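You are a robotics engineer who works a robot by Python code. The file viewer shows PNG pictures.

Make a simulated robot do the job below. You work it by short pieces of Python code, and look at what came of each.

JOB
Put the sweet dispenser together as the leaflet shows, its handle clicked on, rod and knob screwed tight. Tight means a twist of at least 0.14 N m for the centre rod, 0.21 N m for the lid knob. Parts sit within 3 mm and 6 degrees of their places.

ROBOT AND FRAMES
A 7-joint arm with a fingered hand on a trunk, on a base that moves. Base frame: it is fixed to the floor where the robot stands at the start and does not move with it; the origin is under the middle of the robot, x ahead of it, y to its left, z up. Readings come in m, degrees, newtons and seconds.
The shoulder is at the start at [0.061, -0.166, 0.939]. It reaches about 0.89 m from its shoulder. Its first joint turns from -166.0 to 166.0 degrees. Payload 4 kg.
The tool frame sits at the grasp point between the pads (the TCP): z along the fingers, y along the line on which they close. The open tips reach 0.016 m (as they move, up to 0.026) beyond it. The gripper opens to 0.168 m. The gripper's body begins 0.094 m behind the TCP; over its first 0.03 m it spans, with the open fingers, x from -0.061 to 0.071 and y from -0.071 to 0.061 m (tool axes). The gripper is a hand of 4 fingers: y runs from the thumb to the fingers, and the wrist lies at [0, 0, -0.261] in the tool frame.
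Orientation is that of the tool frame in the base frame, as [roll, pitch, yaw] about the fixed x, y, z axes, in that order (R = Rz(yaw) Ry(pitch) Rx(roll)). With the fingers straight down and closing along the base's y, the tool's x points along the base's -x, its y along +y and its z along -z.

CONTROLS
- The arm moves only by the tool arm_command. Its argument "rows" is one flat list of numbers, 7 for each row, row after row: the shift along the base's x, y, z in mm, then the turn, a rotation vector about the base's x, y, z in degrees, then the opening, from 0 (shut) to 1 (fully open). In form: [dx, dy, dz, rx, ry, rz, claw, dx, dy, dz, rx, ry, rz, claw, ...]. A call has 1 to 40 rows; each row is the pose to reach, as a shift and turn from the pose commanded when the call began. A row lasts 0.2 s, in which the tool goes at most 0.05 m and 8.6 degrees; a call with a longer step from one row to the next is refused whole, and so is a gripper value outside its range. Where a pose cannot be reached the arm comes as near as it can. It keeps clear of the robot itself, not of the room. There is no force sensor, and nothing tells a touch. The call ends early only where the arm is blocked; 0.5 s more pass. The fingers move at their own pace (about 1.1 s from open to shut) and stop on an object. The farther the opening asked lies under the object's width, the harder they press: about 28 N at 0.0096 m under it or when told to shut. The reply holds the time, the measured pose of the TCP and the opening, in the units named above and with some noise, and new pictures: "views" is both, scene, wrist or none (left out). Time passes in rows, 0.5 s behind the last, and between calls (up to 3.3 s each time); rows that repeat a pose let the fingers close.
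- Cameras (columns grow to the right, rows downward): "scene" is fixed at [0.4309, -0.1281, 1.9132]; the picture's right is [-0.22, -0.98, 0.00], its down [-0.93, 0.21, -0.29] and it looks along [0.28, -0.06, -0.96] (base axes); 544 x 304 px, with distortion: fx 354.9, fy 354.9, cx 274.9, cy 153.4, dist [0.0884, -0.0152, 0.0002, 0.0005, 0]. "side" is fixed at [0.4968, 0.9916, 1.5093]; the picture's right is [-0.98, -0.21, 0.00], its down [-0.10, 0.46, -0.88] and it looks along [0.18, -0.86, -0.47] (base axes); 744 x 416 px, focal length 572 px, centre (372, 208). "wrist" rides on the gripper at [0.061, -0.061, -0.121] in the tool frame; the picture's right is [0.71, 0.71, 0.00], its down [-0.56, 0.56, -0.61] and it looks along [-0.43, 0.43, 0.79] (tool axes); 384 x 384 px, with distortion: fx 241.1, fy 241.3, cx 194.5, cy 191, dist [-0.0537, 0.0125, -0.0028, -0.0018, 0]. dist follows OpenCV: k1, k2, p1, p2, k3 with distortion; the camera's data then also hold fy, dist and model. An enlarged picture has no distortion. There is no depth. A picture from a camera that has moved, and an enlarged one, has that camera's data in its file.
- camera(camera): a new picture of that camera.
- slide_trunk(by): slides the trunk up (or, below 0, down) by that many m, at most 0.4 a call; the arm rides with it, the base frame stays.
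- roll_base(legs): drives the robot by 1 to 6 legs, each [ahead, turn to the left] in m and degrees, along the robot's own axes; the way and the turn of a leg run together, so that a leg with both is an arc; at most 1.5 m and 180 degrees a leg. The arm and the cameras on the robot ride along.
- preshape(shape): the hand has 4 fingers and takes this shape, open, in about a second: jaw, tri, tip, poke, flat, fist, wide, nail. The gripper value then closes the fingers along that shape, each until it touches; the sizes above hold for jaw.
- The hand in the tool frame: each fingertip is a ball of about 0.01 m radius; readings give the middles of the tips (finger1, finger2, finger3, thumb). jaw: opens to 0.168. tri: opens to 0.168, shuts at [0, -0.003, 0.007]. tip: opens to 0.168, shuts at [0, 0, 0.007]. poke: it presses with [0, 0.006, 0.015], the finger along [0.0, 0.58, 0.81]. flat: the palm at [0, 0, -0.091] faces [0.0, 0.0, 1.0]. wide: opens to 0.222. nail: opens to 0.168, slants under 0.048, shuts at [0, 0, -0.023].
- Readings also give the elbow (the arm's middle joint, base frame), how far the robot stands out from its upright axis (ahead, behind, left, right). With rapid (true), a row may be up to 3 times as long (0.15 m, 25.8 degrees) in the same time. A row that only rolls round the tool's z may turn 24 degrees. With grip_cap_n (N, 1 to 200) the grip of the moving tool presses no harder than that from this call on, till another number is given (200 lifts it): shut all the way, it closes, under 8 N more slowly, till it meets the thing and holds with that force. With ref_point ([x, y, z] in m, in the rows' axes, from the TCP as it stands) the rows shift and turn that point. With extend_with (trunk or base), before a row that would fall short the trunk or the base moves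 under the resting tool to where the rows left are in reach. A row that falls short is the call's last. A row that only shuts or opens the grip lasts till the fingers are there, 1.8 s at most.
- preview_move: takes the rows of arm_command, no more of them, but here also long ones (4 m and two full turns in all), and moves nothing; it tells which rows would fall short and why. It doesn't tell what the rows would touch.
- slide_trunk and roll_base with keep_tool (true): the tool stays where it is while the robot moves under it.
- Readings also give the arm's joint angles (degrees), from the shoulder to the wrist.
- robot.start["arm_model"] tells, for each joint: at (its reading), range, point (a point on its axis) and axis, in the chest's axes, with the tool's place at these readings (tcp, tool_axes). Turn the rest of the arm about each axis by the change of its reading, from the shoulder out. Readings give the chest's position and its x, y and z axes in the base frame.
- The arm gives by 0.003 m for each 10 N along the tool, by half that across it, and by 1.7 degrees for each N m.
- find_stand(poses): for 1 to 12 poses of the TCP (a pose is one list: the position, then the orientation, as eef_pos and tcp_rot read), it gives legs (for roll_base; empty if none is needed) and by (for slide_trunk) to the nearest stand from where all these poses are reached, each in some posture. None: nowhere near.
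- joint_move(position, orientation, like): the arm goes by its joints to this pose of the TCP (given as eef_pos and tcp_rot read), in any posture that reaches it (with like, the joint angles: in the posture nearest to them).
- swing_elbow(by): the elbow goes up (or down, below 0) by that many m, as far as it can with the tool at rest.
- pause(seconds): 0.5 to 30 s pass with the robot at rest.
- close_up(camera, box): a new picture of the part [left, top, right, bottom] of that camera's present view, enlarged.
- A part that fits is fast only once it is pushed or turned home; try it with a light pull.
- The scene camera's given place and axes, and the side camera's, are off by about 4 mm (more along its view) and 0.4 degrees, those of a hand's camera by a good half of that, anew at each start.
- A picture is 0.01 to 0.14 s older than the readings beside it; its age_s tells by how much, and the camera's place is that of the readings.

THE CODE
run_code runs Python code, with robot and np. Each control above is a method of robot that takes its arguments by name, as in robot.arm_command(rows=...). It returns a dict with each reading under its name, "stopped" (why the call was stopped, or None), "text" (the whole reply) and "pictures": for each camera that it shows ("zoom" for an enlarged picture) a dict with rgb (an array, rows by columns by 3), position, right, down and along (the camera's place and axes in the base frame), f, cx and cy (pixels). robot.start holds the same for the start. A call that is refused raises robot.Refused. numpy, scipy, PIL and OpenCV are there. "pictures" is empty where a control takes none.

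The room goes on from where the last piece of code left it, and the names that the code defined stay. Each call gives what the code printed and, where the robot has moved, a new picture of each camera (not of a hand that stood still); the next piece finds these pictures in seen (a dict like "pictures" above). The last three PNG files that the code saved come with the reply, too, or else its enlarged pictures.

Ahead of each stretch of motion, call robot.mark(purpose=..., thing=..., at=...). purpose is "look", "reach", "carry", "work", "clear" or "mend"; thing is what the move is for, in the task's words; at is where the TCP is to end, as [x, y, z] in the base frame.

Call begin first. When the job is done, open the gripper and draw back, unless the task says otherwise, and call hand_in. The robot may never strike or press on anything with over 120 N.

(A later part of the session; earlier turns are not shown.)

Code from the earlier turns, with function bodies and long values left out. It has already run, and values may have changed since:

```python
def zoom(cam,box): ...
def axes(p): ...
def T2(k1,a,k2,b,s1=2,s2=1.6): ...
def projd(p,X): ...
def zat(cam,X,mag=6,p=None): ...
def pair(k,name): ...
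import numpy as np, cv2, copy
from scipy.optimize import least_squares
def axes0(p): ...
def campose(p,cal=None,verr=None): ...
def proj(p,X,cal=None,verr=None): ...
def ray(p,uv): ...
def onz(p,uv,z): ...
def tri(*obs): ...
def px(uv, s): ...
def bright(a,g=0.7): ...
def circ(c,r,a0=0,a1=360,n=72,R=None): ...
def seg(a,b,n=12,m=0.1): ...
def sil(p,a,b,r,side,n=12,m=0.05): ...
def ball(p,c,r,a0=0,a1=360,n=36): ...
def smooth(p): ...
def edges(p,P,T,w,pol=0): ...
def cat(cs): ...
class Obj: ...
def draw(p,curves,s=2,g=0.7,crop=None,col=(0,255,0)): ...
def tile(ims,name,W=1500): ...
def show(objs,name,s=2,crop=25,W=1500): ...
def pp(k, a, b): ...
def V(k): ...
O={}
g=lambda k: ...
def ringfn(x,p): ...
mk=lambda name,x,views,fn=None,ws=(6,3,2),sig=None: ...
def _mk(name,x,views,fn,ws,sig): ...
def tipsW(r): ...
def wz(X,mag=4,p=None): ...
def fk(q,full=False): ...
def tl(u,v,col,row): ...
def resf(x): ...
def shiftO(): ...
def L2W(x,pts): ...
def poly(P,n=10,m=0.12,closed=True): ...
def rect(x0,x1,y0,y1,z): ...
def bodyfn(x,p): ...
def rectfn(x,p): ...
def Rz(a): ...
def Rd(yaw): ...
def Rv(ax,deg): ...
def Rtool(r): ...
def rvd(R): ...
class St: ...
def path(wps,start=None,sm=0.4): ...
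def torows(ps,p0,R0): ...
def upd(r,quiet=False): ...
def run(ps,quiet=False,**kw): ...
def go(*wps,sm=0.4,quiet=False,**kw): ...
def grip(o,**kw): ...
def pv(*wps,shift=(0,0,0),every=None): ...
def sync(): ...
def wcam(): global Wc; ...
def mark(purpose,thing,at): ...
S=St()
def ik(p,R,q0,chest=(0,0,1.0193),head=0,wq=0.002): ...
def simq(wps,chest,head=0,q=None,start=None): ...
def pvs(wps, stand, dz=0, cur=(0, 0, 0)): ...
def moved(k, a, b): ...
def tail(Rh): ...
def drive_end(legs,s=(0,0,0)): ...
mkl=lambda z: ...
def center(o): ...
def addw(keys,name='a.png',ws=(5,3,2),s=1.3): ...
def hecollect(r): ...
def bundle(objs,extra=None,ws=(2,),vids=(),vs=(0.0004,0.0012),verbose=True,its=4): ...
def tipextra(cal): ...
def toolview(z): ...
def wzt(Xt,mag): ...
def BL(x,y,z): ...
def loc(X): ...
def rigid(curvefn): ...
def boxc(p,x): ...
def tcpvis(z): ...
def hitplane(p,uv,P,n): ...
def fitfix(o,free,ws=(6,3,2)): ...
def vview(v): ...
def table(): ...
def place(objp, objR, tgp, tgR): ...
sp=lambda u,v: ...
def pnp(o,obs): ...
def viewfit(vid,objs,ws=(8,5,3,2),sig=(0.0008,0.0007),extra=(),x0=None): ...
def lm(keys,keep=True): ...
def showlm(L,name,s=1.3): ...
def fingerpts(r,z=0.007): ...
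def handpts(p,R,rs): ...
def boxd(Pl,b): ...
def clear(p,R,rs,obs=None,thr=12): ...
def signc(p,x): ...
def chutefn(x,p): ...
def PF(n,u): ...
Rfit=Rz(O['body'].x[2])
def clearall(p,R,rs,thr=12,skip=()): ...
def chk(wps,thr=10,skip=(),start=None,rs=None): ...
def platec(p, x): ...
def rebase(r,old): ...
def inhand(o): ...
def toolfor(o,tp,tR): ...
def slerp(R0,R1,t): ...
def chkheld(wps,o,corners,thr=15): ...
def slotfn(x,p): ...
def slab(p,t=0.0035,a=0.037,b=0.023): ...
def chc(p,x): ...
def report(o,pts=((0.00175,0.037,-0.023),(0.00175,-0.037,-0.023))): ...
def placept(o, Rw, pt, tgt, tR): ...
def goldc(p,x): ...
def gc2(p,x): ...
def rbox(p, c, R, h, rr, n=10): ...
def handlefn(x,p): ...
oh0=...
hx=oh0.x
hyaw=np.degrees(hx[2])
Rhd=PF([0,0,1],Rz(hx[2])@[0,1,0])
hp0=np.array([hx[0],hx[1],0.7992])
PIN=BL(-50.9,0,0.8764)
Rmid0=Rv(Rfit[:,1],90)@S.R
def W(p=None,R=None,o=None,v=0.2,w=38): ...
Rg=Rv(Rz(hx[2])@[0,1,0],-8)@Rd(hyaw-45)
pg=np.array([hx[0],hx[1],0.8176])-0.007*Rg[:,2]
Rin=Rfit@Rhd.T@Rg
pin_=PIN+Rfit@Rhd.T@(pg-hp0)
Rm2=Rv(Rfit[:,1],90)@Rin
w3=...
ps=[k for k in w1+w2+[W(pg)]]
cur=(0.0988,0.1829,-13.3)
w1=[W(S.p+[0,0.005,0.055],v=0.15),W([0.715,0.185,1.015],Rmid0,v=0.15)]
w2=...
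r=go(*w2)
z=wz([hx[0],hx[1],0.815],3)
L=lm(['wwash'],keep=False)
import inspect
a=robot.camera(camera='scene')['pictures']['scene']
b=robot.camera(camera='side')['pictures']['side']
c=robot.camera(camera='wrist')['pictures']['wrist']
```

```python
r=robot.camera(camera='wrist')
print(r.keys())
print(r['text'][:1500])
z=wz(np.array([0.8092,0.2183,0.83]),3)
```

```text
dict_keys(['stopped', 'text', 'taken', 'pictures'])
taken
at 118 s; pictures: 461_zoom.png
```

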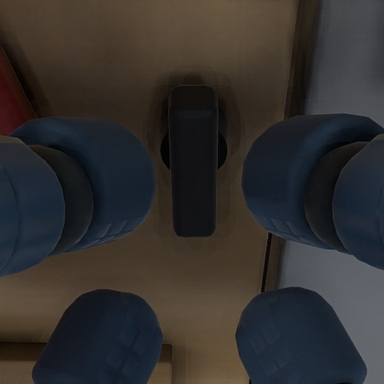

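```python
tg=pg-np.array([0.0008,0.0012,-0.0004])
mark('reach','handle',tg)
r=go(W(tg,v=0.08))
r=grip(0.014,grip_cap_n=25)
hecollect(r)
print({k:v for k,v in r.items() if k not in('text','pictures')})
z=wzt(np.array([0,0,0.007]),3)
```

```text
t 119.6 stop None tcp [0.8064 0.2175 0.8239] err mm [-1.   0.2 -1. ] deg [ 0.   -0.27 -0.07] open 0.0329
  q [24.7, -57.2, 56.1, 61.9, 7.0, 54.6, -21.4] chest [0.0992, 0.1821, 1.0683] tips [[26.7, -0.2, 6.8], [-0.2, 27.1, 7.6], [-26.2, 0.6, 6.8], [1.1, -26.0, 6.3]]
t 120.9 stop None tcp [0.8064 0.2176 0.8241] err mm [-1.   0.3 -0.8] deg [-0.08 -0.33 -0.07] open 0.0218
  q [24.7, -57.2, 56.1, 61.9, 7.0, 54.6, -21.4] chest [0.0991, 0.1821, 1.0683] tips [[13.6, 0.4, 2.9], [0.3, 16.5, 6.2], [-17.8, 0.5, 6.3], [-0.3, -15.2, 4.5]]
{'stopped': None, 'clock': 120.9, 'eef_pos': [0.8064, 0.2176, 0.8241], 'tcp_rot': [174.1, 5.9, 124.4], 'opening': 0.0218, 'shape': 'jaw', 'fingertips': [[0.0136, 0.0004, 0.0029], [0.0003, 0.0165, 0.0062], [-0.0178, 0.0005, 0.0063], [-0.0003, -0.0152, 0.0045]], 'joint angles': [24.7, -57.2, 56.1, 61.9, 7.0, 54.6, -21.4], 'elbow': [0.5119, 0.1447, 1.1842], "joints allow a turn about the tool's z of": [190.0, -150.0], 'trunk travel left (down, up)': [-0.553, 0.037], 'robot x, y, heading': [0.0985, 0.1824, -13.1], 'stands out': [0.734, 0.262, 0.267, 0.267], 'chest position': [0.0991, 0.1821, 1.0683], 'chest axes': [[0.9731, -0.2305, -0.0001], [0.2305, 0.9731, -0.0001], [0.0001, 0.0001, 1.0]]}
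at 121 s; pictures: scene, wrist, side, 465_zoom.png
```

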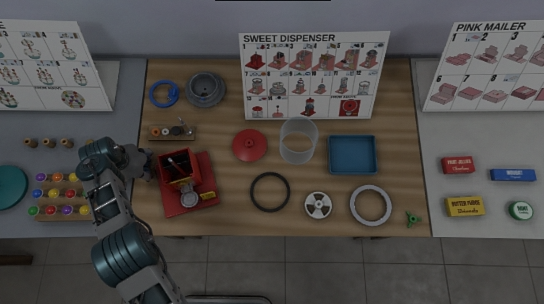

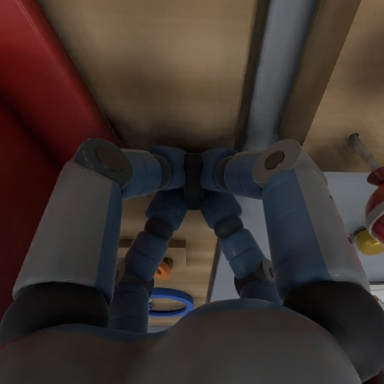

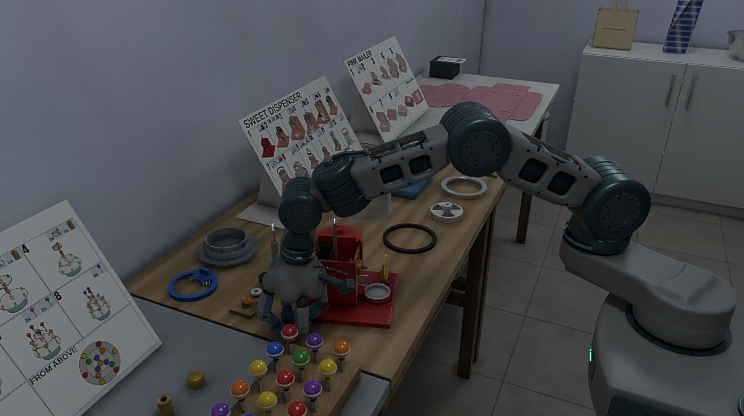

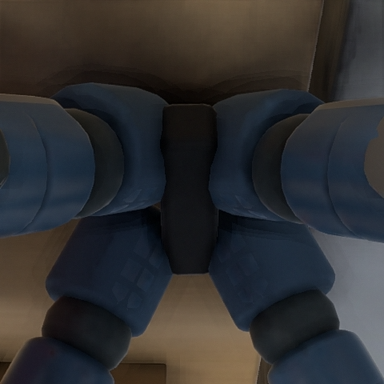

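```python
Sp_grasp=S.p.copy(); SR_grasp=S.R.copy()
mark('carry','handle',pin_)
r=go(W(S.p-S.R[:,2]*0.105,v=0.12))
hecollect(r)
z=wzt(np.array([0,0,0.007]),3)
zs=zat('side',S.p); zc=zat('scene',S.p)
```

```text
t 122.8 stop None tcp [0.7928 0.2209 0.9285] err mm [-0.3  1.  -0.4] deg [-0.08 -0.33 -0.07] open 0.0216
  q [24.7, -58.7, 44.8, 61.2, 10.7, 66.5, -24.1] chest [0.0997, 0.1818, 1.0704] tips [[13.6, 0.4, 2.9], [0.3, 16.5, 6.2], [-17.8, 0.5, 6.3], [-0.3, -15.2, 4.5]]
at 123 s; pictures: scene, wrist, side, 469_zoom.png, 470_zoom.png, 471_zoom.png
```

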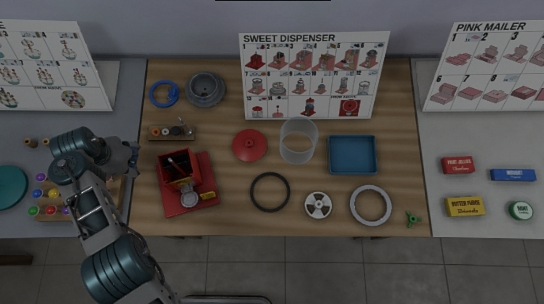

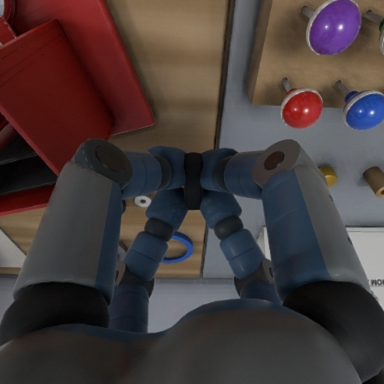

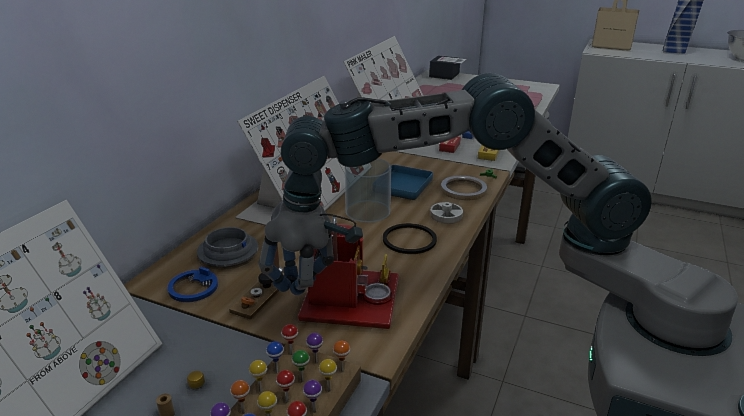

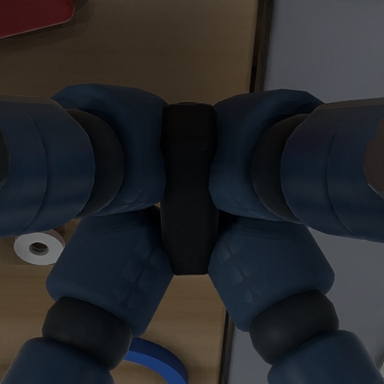

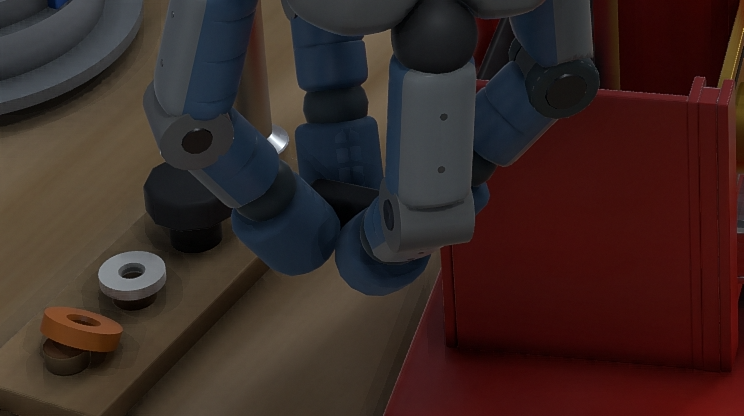

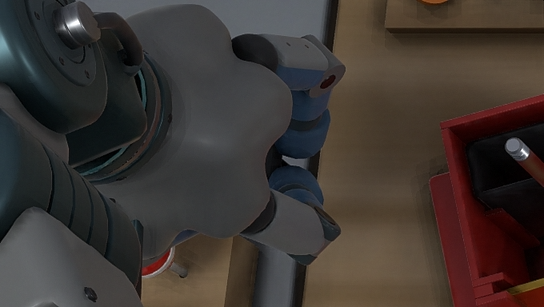

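```python
import dis
oldr=r
r=robot.roll_base(legs=[[-0.06,0]])
try:
    rebase(r,S.r); upd(r)
except Exception as e:
    print('ERR',e)
print(S.p, r['robot x, y, heading'])
wps=[W(w3[1]['p'],w3[1]['R']),W(w3[2]['p'],w3[2]['R']),W(w3[3]['p']-np.array([0.004,0.0003,0]),w3[3]['R'])]
pv(*wps)
chk(wps,thr=10,rs=0.016)
```

```text
t 124.4 stop None tcp [0.7326 0.2354 0.9293] err mm [-1.2  0.2  1.1] deg [-0.08 -0.33 -0.06] open 0.0205
  q [24.7, -58.7, 44.8, 61.1, 10.7, 66.5, -24.1] chest [0.0404, 0.1972, 1.0697] tips [[12.5, -0.3, 3.4], [0.3, 16.5, 6.2], [-17.8, 0.5, 6.3], [-0.3, -15.2, 4.5]]
[0.7338 0.2352 0.9282] [0.04, 0.1968, -13.5]
Traceback (most recent call last):
  File "code95", line 12, in <module>
    chk(wps,thr=10,rs=0.016)
    ~~~^^^^^^^^^^^^^^^^^^^^^
  File "code59", line 23, in chk
    for k,d in clearall(pp_,RR,rs or [o/2+0.009]*4,thr,skip).items():
               ~~~~~~~~^^^^^^^^^^^^^^^^^^^^^^^^^^^^^^^^^^^^^
  File "code59", line 9, in clearall
    for n,(P,rad) in zip(['f1','f2','f3','th','palm','cam'],handpts(p,R,rs)):
                                                            ~~~~~~~^^^^^^^^
  File "code53", line 9, in handpts
    for i,r in enumerate(rs):
               ~~~~~~~~~^^^^
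TypeError: 'float' object is not iterable
at 124 s; pictures: scene, wrist, side
```

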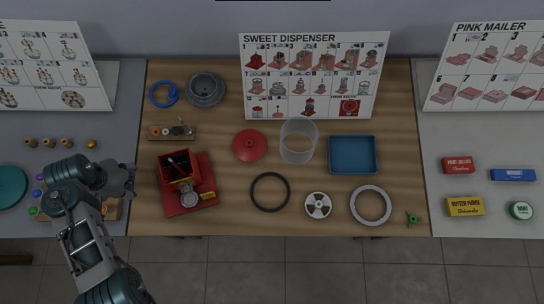

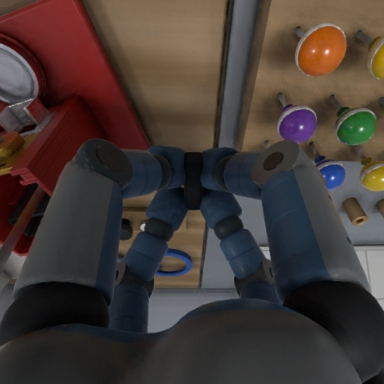

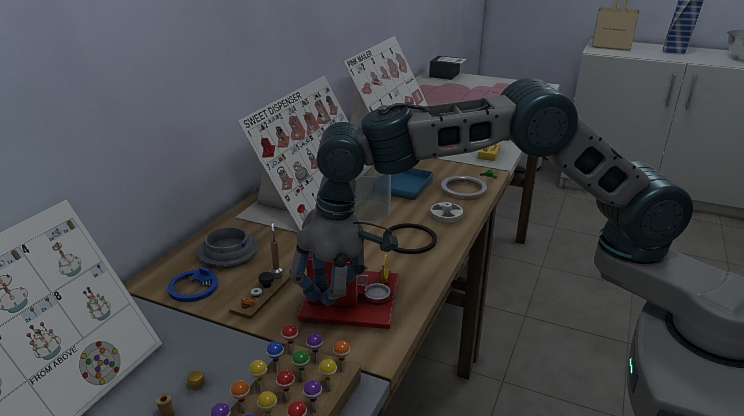

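```python
print(pv(*wps))
print(chk(wps,thr=10,rs=[0.018]*4))
print(Rin, Rg, Rhd, hp0, PIN)
# in-hand pose of handle as grasped
Rh_t=SR_grasp.T@Rhd; 
print('hub axis in tool', SR_grasp.T@np.array([0,0,-1.]), 'hub mouth in tool', SR_grasp.T@(hp0-(Sp_grasp+np.array([0.0008,0.0012,-0.0004]))))
print('hub axis at Rin', Rin@SR_grasp.T@np.array([0,0,-1.]))
print('bar axis at Rin', Rin@SR_grasp.T@np.array([np.cos(np.radians(hyaw)),np.sin(np.radians(hyaw)),0]), hyaw)
```

```text
every row is in reach
clearance {} rows 24
None
[[ 0.0457 -0.0457  0.9979]
 [ 0.7056 -0.7056 -0.0646]
 [ 0.7071  0.7071 -0.    ]] [[-0.5635  0.8146  0.137 ]
 [ 0.8202  0.5715 -0.0247]
 [-0.0984  0.0984 -0.9903]] [[-0.     -0.9841  0.1776]
 [-0.      0.1776  0.9841]
 [-1.      0.      0.    ]] [0.8092 0.2183 0.7992] [0.7076 0.0852 0.8764]
hub axis in tool [ 0.0984 -0.0984  0.9903] hub mouth in tool [ 0.0018 -0.0018  0.0252]
hub axis at Rin [ 0.9972  0.0749 -0.    ]
bar axis at Rin [ 0.0749 -0.9972  0.    ] -10.227372792512046
at 124 s; pictures: scene, wrist, side
```

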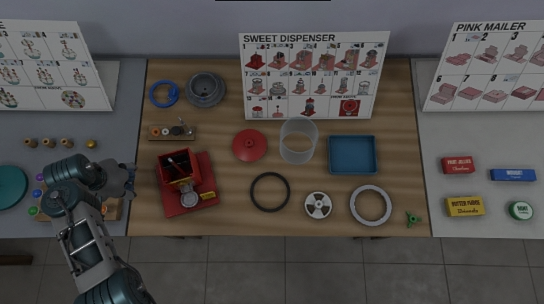

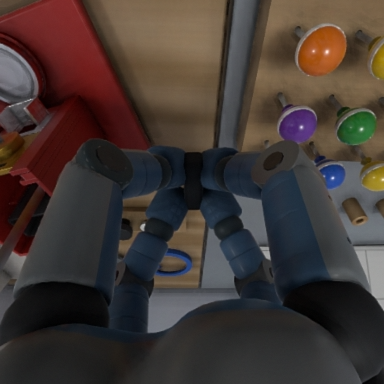

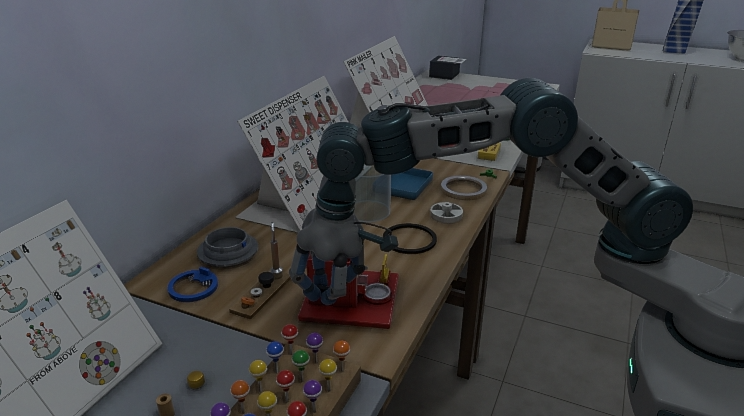

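```python
mark('carry','handle',wps[-1]['p'])
wps[-1]['v']=0.12
r=go(*wps)
hecollect(r)
hub=S.p+S.R@np.array([0.0018,-0.0018,0.0252])
zs=zat('side',hub); zc=zat('scene',hub); z=wzt(np.array([0,0,0.02]),3)
```

```text
t 129.9 stop None tcp [0.6576 0.0835 0.8756] err mm [-0.7  1.  -0.8] deg [ 0.   -0.   -0.09] open 0.0206
  q [103.1, -135.9, 73.3, 88.8, 54.7, -61.0, 95.9] chest [0.041, 0.1956, 1.0661] tips [[13.8, 0.9, 4.3], [0.6, 16.4, 5.0], [-17.1, 0.2, 4.4], [-0.3, -15.2, 4.5]]
at 130 s; pictures: scene, wrist, side, 480_zoom.png, 481_zoom.png, 482_zoom.png
```

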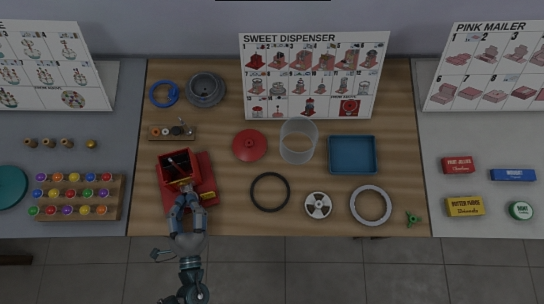

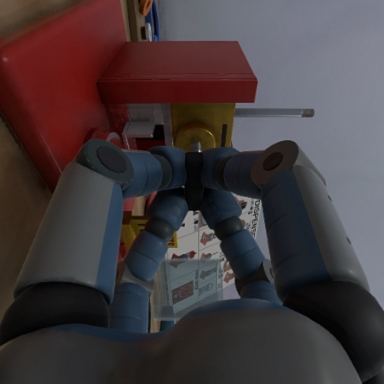

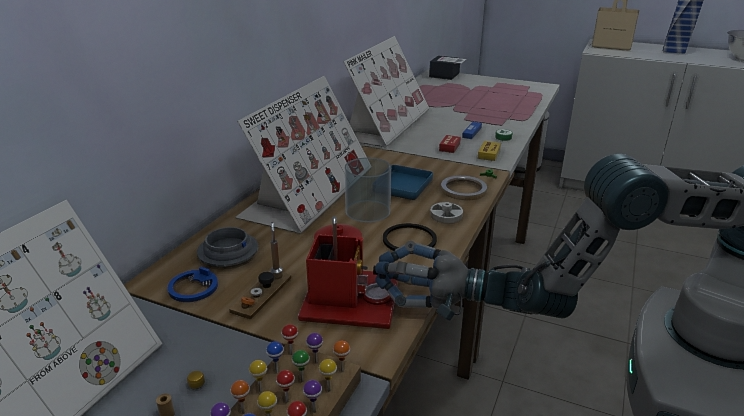

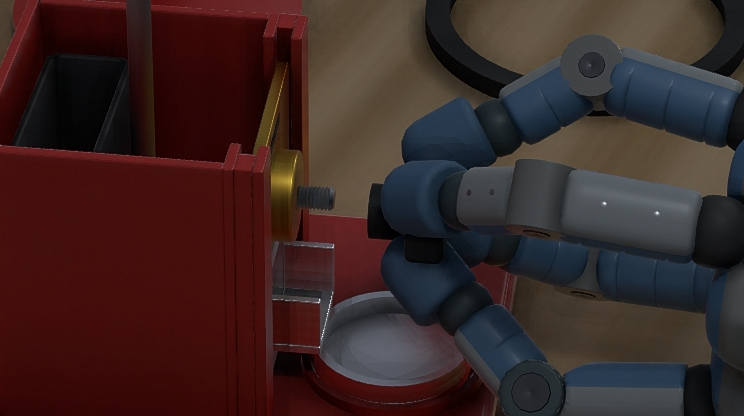

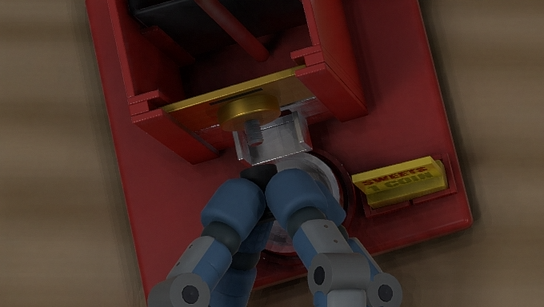

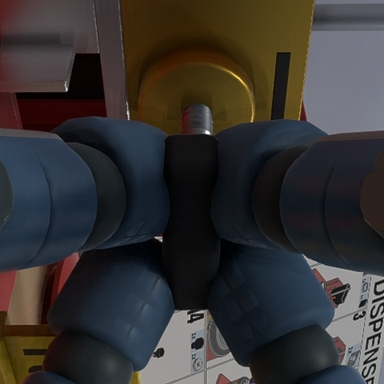

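```python
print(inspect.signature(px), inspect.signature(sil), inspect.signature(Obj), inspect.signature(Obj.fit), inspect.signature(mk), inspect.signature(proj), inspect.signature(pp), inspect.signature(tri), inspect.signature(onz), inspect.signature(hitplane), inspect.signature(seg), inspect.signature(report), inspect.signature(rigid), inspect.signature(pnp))
axp=Rfit[:,0] if Rfit.shape==(3,3) else None
print(Rfit)
def cylc(c0,ax,r,L,n=48):
    ax=ax/np.linalg.norm(ax); u=np.cross(ax,[0,0,1.]); 
    if np.linalg.norm(u)<1e-3: u=np.array([1.,0,0])
    u/=np.linalg.norm(u); v=np.cross(ax,u); t=np.linspace(0,2*np.pi,n)
    C=r*(np.outer(np.cos(t),u)+np.outer(np.sin(t),v))
    return [c0+C,c0+ax*L+C]
def over(p,curves,cen,half=60,s=8,gam=0.6,cols=None):
    im=(255*(p['rgb']/255.)**gam).astype(np.uint8)
    c=px(p,np.array([cen]))[0] if np.ndim(px(p,np.array([cen])))==2 else px(p,cen)
    x0,y0=int(c[0]-half),int(c[1]-half)
    M=np.array([[s,0,-s*x0+(s-1)/2],[0,s,-s*y0+(s-1)/2]],float)
    big=cv2.warpAffine(im,M,(2*half*s,2*half*s),flags=cv2.INTER_CUBIC)
    for i,C in enumerate(curves):
        uv=px(p,C)*s+M[:,2]
        col=(0,255,0) if cols is None else cols[i]
        for q_ in uv: cv2.circle(big,(int(round(q_[0])),int(round(q_[1]))),1,col,-1)
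    return big
ax=Rfit[:,0]
cur=cylc(hub,-ax,0.009,0.013)+cylc(PIN,-ax,0.004,0.0123)
tile([over(zs,cur,hub+ax*0.006,70,5),over(zc,cur,hub+ax*0.006,50,7)],'ov.png')
```

```text
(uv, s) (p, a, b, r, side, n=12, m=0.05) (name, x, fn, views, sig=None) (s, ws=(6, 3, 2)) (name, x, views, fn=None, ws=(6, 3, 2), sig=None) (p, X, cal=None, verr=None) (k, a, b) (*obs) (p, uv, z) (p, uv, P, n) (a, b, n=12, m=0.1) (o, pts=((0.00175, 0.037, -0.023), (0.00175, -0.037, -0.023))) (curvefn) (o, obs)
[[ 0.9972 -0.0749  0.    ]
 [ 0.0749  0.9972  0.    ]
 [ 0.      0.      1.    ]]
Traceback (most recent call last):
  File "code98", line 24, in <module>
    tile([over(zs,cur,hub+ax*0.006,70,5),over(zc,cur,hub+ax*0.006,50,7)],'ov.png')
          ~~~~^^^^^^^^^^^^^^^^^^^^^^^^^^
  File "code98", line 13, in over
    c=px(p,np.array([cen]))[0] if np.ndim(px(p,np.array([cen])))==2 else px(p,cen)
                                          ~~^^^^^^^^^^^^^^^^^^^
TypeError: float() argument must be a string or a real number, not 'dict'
at 130 s; pictures: none, as the robot has not moved
```

```python
def over(p,curves,cen,half=60,s=8,gam=0.6,cols=None):
    im=(255*(p['rgb']/255.)**gam).astype(np.uint8)
    c=np.asarray(proj(p,np.array([cen]))).reshape(-1,2)[0]
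    x0,y0=int(c[0]-half),int(c[1]-half)
    M=np.array([[s,0,-s*x0+(s-1)/2],[0,s,-s*y0+(s-1)/2]],float)
    big=cv2.warpAffine(im,M,(2*half*s,2*half*s),flags=cv2.INTER_CUBIC)
    for i,C in enumerate(curves):
        uv=np.asarray(proj(p,C)).reshape(-1,2)*s+M[:,2]
        col=(0,255,0) if cols is None else cols[i]
        for q_ in uv: cv2.circle(big,(int(round(q_[0])),int(round(q_[1]))),1,col,-1)
    print('crop origin',x0,y0,'scale',s)
    return big
tile([over(zs,cur,hub+ax*0.006,70,5),over(zc,cur,hub+ax*0.006,50,7)],'ov.png')
print(zs.keys())
```

```text
crop origin 281 131 scale 5
crop origin 209 105 scale 7
dict_keys(['position', 'right', 'down', 'along', 'f', 'cx', 'cy', 'age_s', 'rgb', 'cam', '_R'])
at 130 s; pictures: ov.png
```

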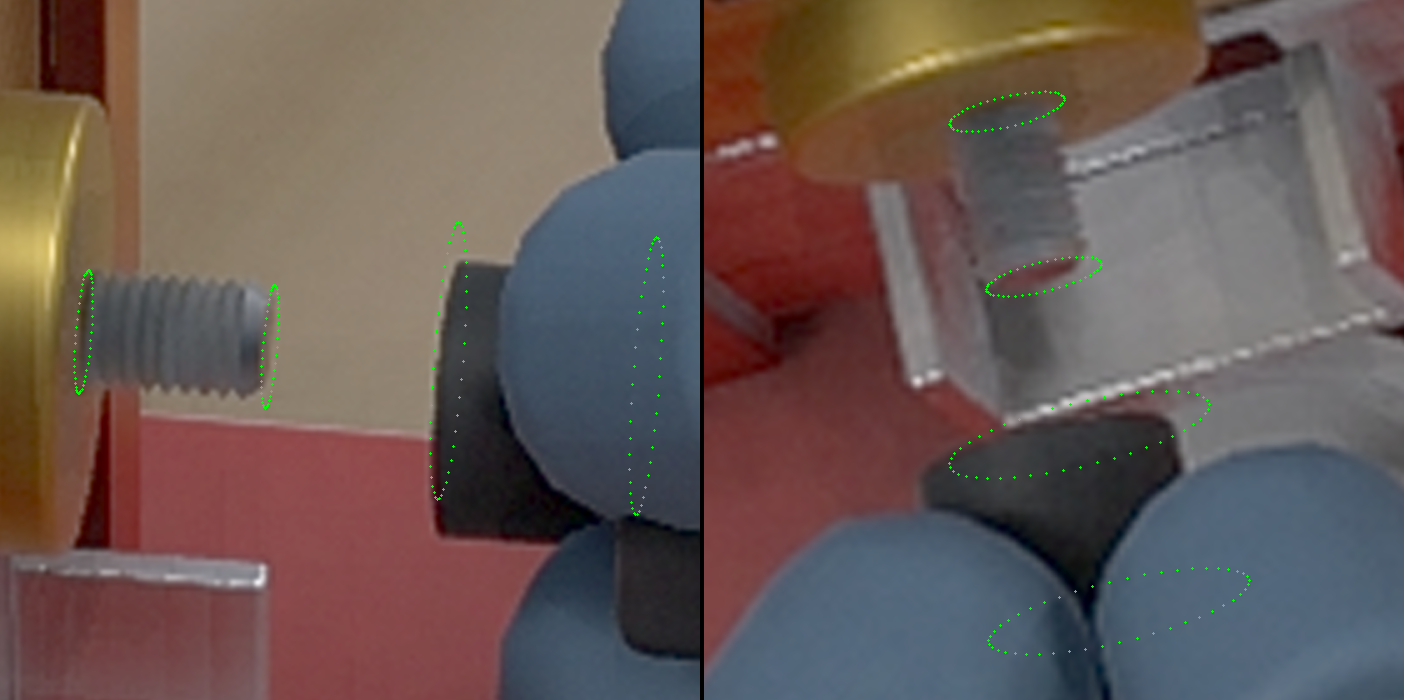

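```python
def ovpx(u,v,x0,y0,s): return ((u-(s-1)/2)/s+x0,(v-(s-1)/2)/s+y0)
def tri2(obs,X0):
    f=lambda X: np.concatenate([np.asarray(proj(p,X[None])).ravel()-np.array(uv) for p,uv in obs])
    s=least_squares(f,X0); return s.x,s.fun
Xh,e=tri2([(zs,ovpx(448.5,400,281,131,5)),(zc,ovpx(344,453,209,105,7))],hub); print('hub',loc(Xh),e, 'pred',loc(hub))
# pin axis: points at fixed local x
def axpt(obs,xl):
    # find y,z (local) so that the projected axis passes through picked centre-line points
    def f(v):
        out=[]
        for p,uv in obs:
            A=np.asarray(proj(p,np.array([BL(xl+6,v[0],v[1]/1000),BL(xl-6,v[0],v[1]/1000)]))).reshape(2,2)
            d=A[1]-A[0]; d/=np.linalg.norm(d); q_=np.array(uv)-A[0]
            out.append(d[0]*q_[1]-d[1]*q_[0])
        return out
    s=least_squares(f,[0,876.]); return s.x
print('pin',axpt([(zs,ovpx(227,338.5,281,131,5)),(zc,ovpx(1020-704,190,209,105,7))],-58))
print('hub',axpt([(zs,ovpx(448.5,400,281,131,5)),(zc,ovpx(344,453,209,105,7))],-75))
zw=wzt(np.array([0.002,-0.002,0.03]),6)
tile([over(zw,cylc(Xh,-ax,0.009,0.013)+cylc(PIN,-ax,0.004,0.0123),hub+ax*0.006,190,2,gam=0.5)],'ov.png')
```

```text
hub [-75.2965   2.6115 875.0863] [-0.0464 -0.0144  0.0173  0.0711] pred [-74.9341  -0.0117 876.4   ]
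pin [  0.1952 876.8692]
hub [  2.6128 875.0829]
crop origin -9 4 scale 2
at 130 s; pictures: ov.png
```

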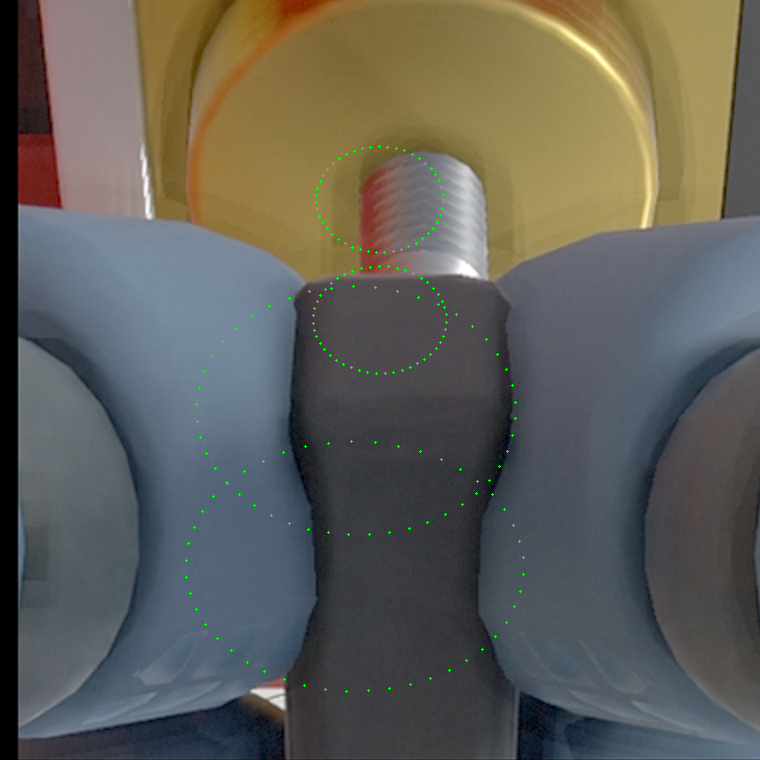

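```python
d=Rfit@np.array([10.5,-2.4,1.75])/1000
mark('carry','handle',S.p+d)
r=go(W(S.p+d,v=0.04))
hecollect(r)
hub=Xh+d
zs=zat('side',hub); zc=zat('scene',hub); zw=wzt(np.array([0.002,-0.002,0.03]),6)
cur=cylc(hub,-ax,0.009,0.013)+cylc(BL(-50.9,0.2,0.87687),-ax,0.004,0.0123)
tile([over(zs,cur,hub+ax*0.003,70,5),over(zc,cur,hub+ax*0.003,50,7)],'ov.png')
```

```text
t 131.2 stop None tcp [0.6697 0.0805 0.8784] err mm [ 0.7 -0.4  0.3] deg [ 0.    0.   -0.09] open 0.0217
  q [100.1, -132.7, 72.9, 88.3, 53.2, -60.6, 94.1] chest [0.041, 0.1956, 1.0661] tips [[13.8, 0.9, 4.3], [0.6, 16.4, 5.0], [-17.1, 0.2, 4.4], [-0.3, -15.2, 4.5]]
crop origin 291 131 scale 5
crop origin 210 110 scale 7
at 131 s; pictures: scene, wrist, side, ov.png
```

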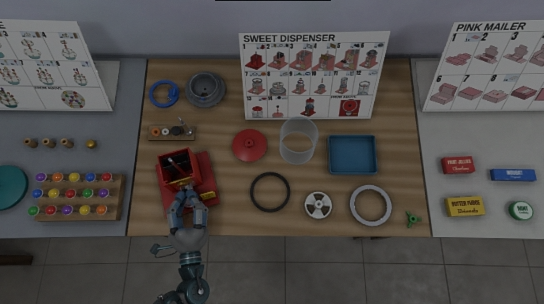

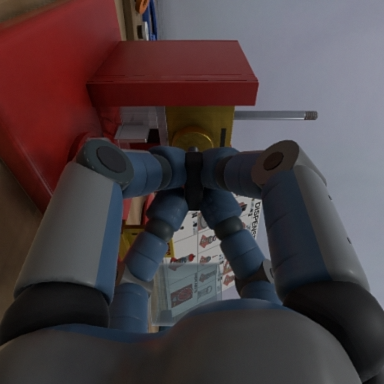

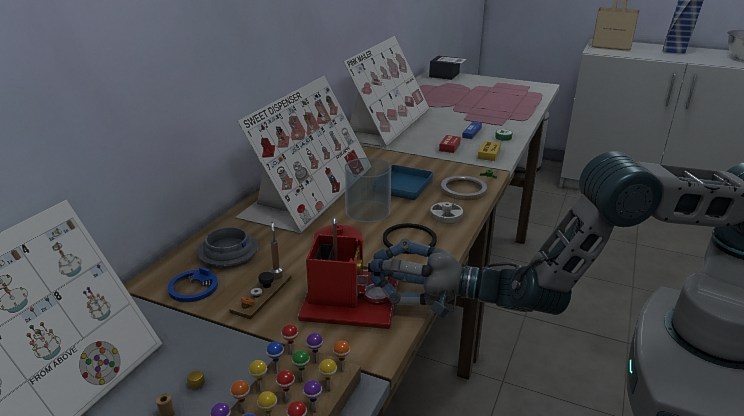

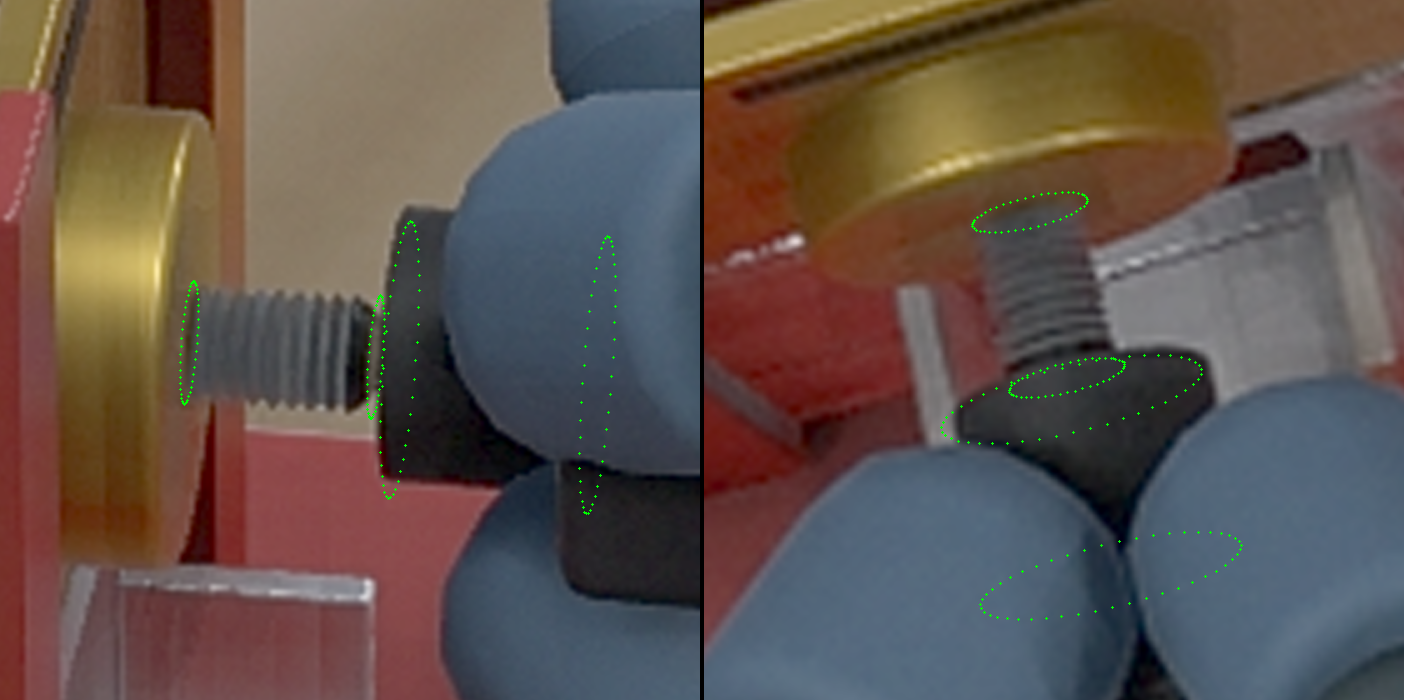

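```python
pn=axpt([(zs,ovpx(342,354,291,131,5)),(zc,ovpx(1055-704,337,210,110,7))],-60)
Xh,e=tri2([(zs,ovpx(395,341.5,291,131,5)),(zc,ovpx(1082.5-704,390,210,110,7))],hub); print('hub',loc(Xh),e,'pin',pn)
tile([over(zw,[],hub+ax*0.006,190,2,gam=0.5)],'ov.png')
```

```text
hub [-64.4124  -0.7868 877.5022] [ 0.1713  0.0546 -0.0644 -0.2617] pin [  0.3545 876.9953]
crop origin -20 -11 scale 2
at 131 s; pictures: ov.png
```

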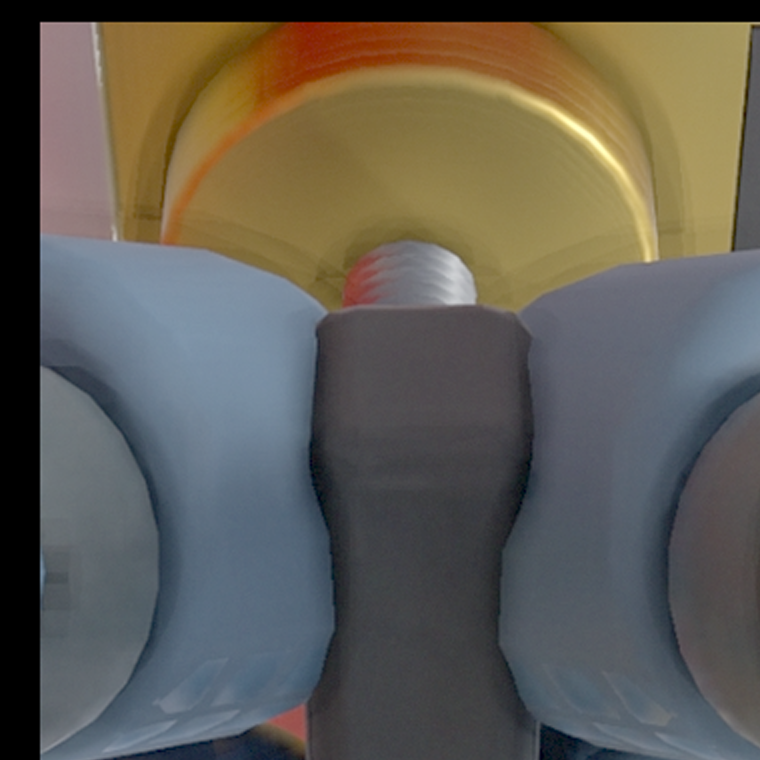

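```python
d0=Rfit@np.array([0.5,0.9,-0.5])/1000; d=Rfit@np.array([8,0.9,-0.5])/1000
mark('work','handle',S.p+Rfit@np.array([14,0.9,-0.5])/1000)
r=go(W(S.p+d0,v=0.008),W(S.p+d,v=0.02),sm=0.1)
hecollect(r)
hub=Xh+d
zs=zat('side',hub); zc=zat('scene',hub); zw=wzt(np.array([0.002,-0.002,0.03]),6)
cur=cylc(hub,-ax,0.009,0.013)+cylc(BL(-50.9,0.2,0.87687),-ax,0.004,0.0123)+cylc(BL(-50.9,0.2,0.87687),ax,0.015,0.007)
tile([over(zs,cur,hub,70,5),over(zc,cur,hub,50,7)],'ov.png')
```

```text
t 132.5 stop None tcp [0.677  0.082  0.8788] err mm [ 0.1 -0.4  1.2] deg [ 0.    0.   -0.09] open 0.0211
  q [98.4, -131.3, 73.3, 87.2, 52.5, -59.8, 93.3] chest [0.041, 0.1956, 1.0661] tips [[13.8, 0.9, 4.3], [0.6, 16.4, 5.0], [-17.1, 0.2, 4.4], [-0.3, -15.2, 4.5]]
crop origin 300 132 scale 5
crop origin 212 116 scale 7
at 133 s; pictures: scene, wrist, side, ov.png
```

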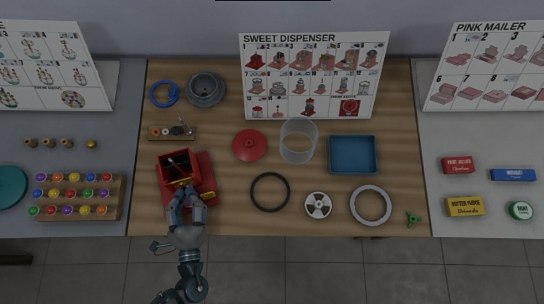

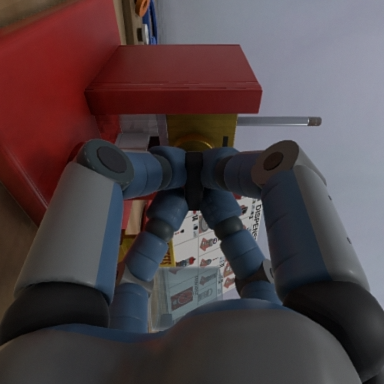

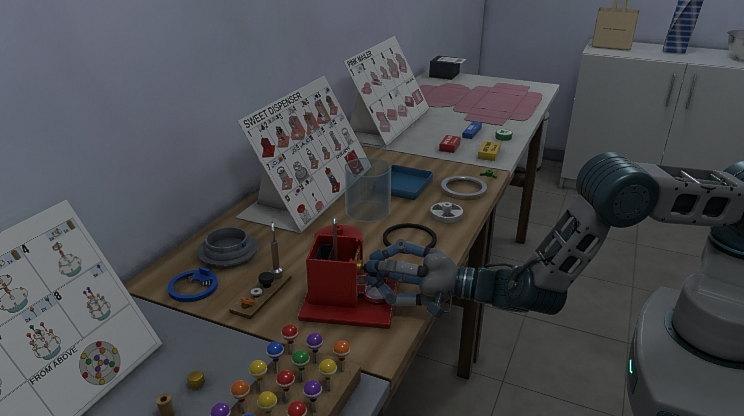

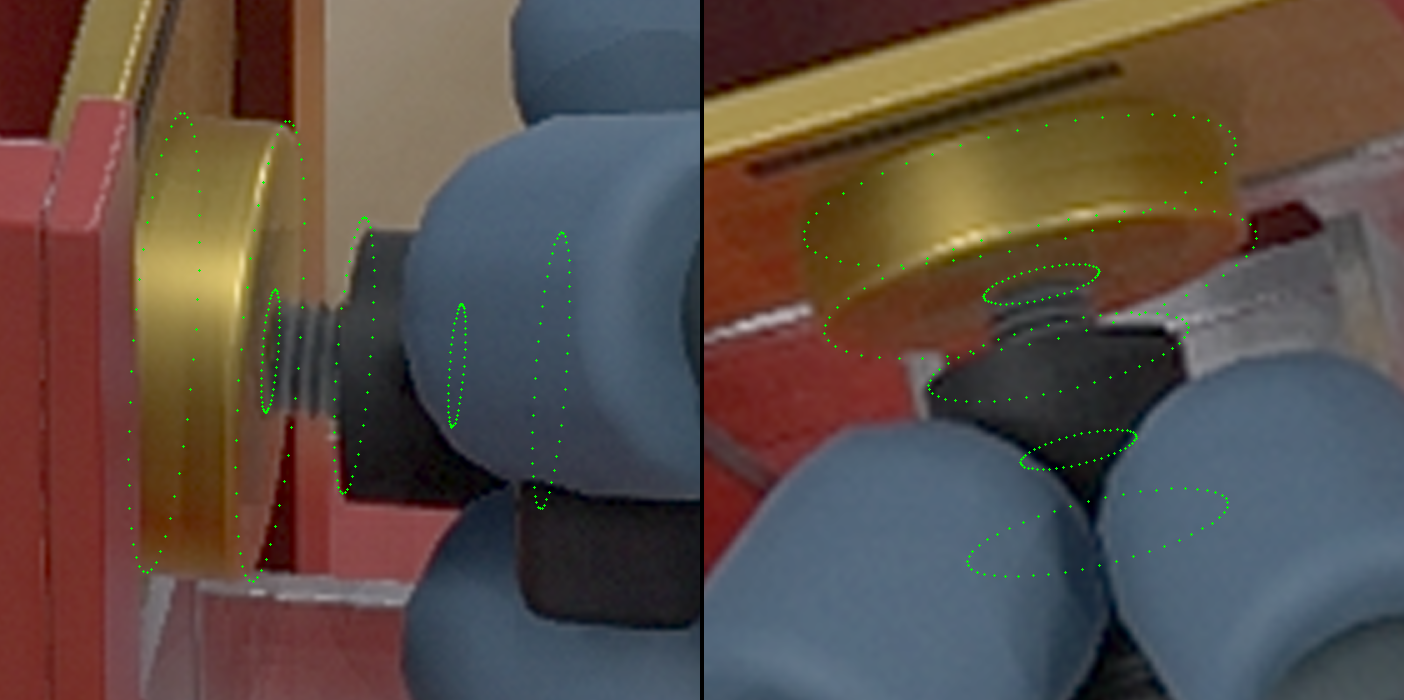

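```python
p_on=S.p.copy()
d=Rfit@np.array([9.5,0,0])/1000
mark('work','handle',S.p+d)
r=go(W(S.p+d,v=0.015),sm=0.1)
hecollect(r)
hub=BL(-51,0.2,0.8769)
zs=zat('side',hub); zc=zat('scene',hub); zw=wzt(np.array([0.002,-0.002,0.03]),6)
cur=cylc(hub,-ax,0.009,0.013)+cylc(BL(-50.9,0.2,0.87687),ax,0.015,0.007)
tile([over(zs,cur,hub,70,5),over(zc,cur,hub,50,7)],'ov.png')
```

```text
t 133.8 stop None tcp [0.6843 0.083  0.8774] err mm [-2.1 -0.1 -0.2] deg [-0.11 -0.13 -0.24] open 0.0214
  q [96.5, -129.6, 73.5, 86.3, 51.8, -59.3, 92.3] chest [0.0404, 0.1964, 1.0665] tips [[13.0, -0.2, 3.7], [0.6, 16.4, 5.0], [-17.1, 0.2, 4.4], [-0.3, -15.2, 4.5]]
crop origin 300 132 scale 5
crop origin 212 116 scale 7
at 134 s; pictures: scene, wrist, side, ov.png
```

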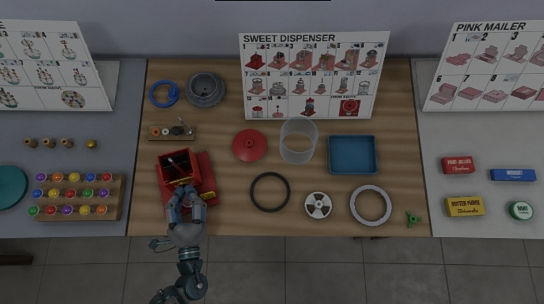

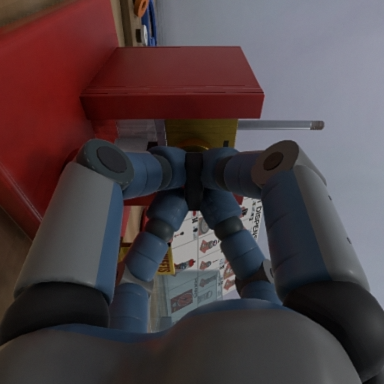

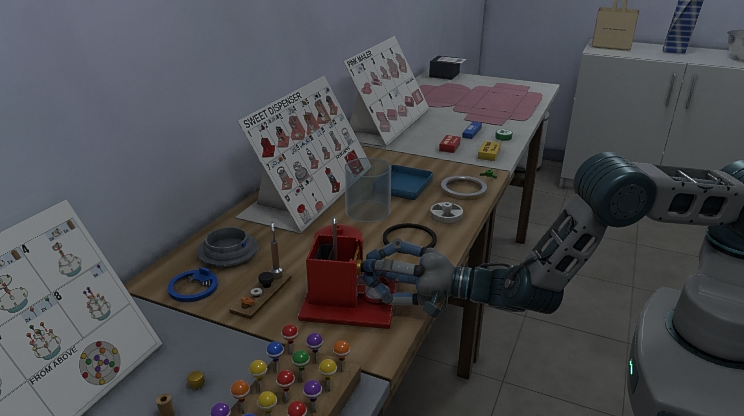

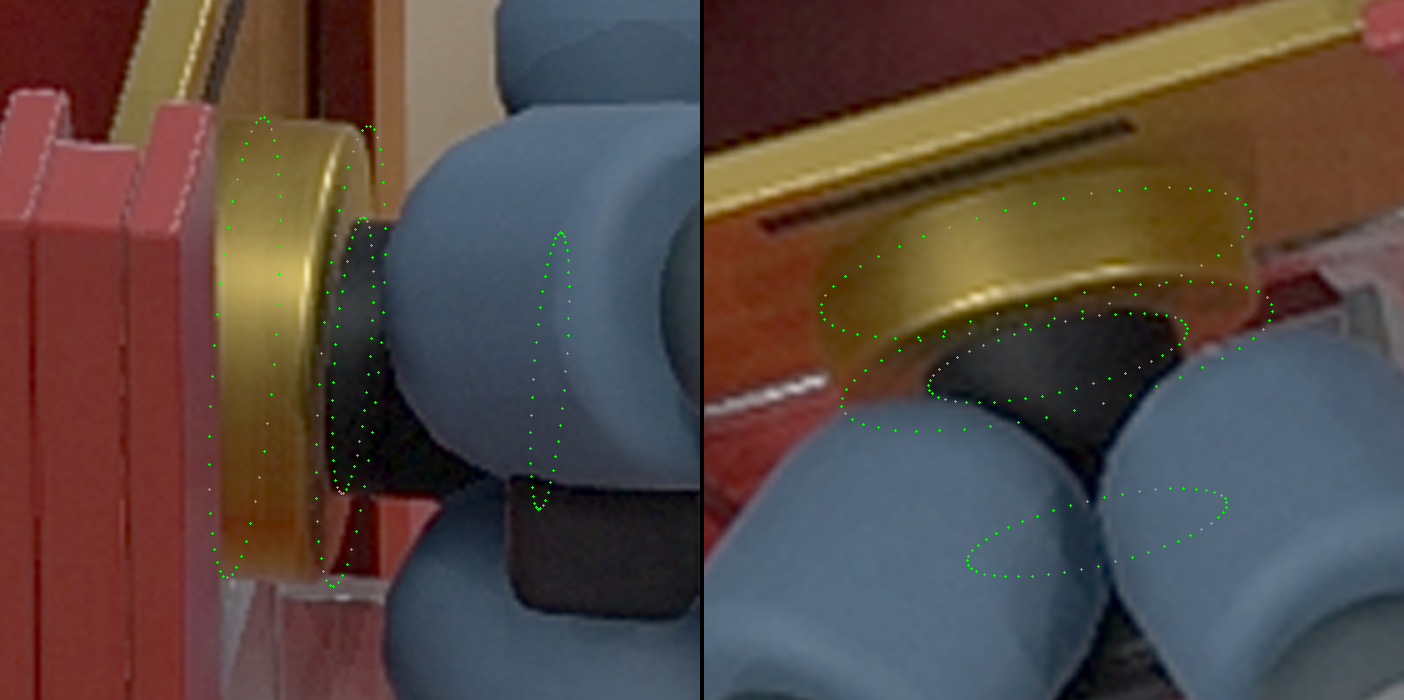

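```python
print(O['body'].x, [v for v in dir(O['body']) if not v.startswith('_')])
ob=O['body']
cv_=ob.fn(ob.x,zs)
print(type(cv_),len(cv_),type(cv_[0]), getattr(cv_[0],'shape',None))
tile([over(zs,[],hub,45,8,gam=0.45),over(zc,[],hub,35,10,gam=0.45)],'ov.png')
```

```text
[0.7584 0.0891 0.075  0.9169 0.0468 0.0466 0.0035 0.004 ] ['E', 'fit', 'fn', 'measure', 'name', 'rep', 'res', 'sig', 'views', 'x', 'x0']
<class 'list'> 8 <class 'tuple'> None
crop origin 325 157 scale 8
crop origin 227 131 scale 10
at 134 s; pictures: ov.png
```

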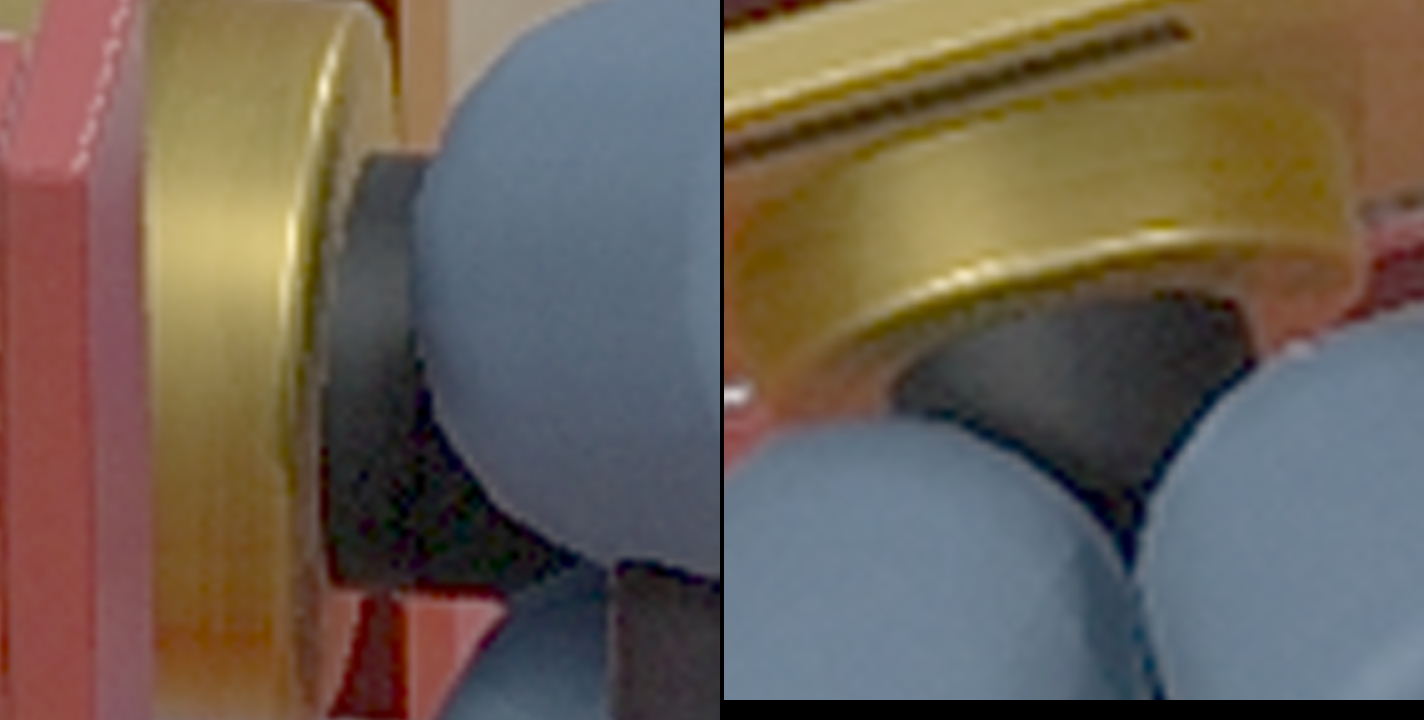

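```python
print([ (np.shape(t[0]), t[1:] if len(t)>1 and np.size(t[1])<4 else np.shape(t[1])) for t in cv_])
print(type(ob.views), [ (type(v), v.get('cam') if isinstance(v,dict) else v) for v in ob.views])
print(ob.sig)
def curvesof(o,p): return [t[0] if isinstance(t,tuple) else t for t in o.fn(o.x,p)]
cb=BL(0,0,0.9)
tile([over(zs,curvesof(ob,zs),BL(-25,30,0.9),170,2),over(zc,curvesof(ob,zc),BL(-25,0,0.9),130,3)],'ov.png')
```

```text
[((14, 3), (14, 3)), ((14, 3), (14, 3)), ((14, 3), (14, 3)), ((14, 3), (14, 3)), ((14, 3), (14, 3)), ((14, 3), (14, 3)), ((20, 3), (20, 3)), ((20, 3), (20, 3))]
<class 'list'> [(<class 'dict'>, 'scene'), (<class 'dict'>, 'side'), (<class 'dict'>, 'wrist'), (<class 'dict'>, 'wrist'), (<class 'dict'>, 'wrist')]
None
crop origin 104 18 scale 2
crop origin 109 -23 scale 3
at 134 s; pictures: ov.png
```

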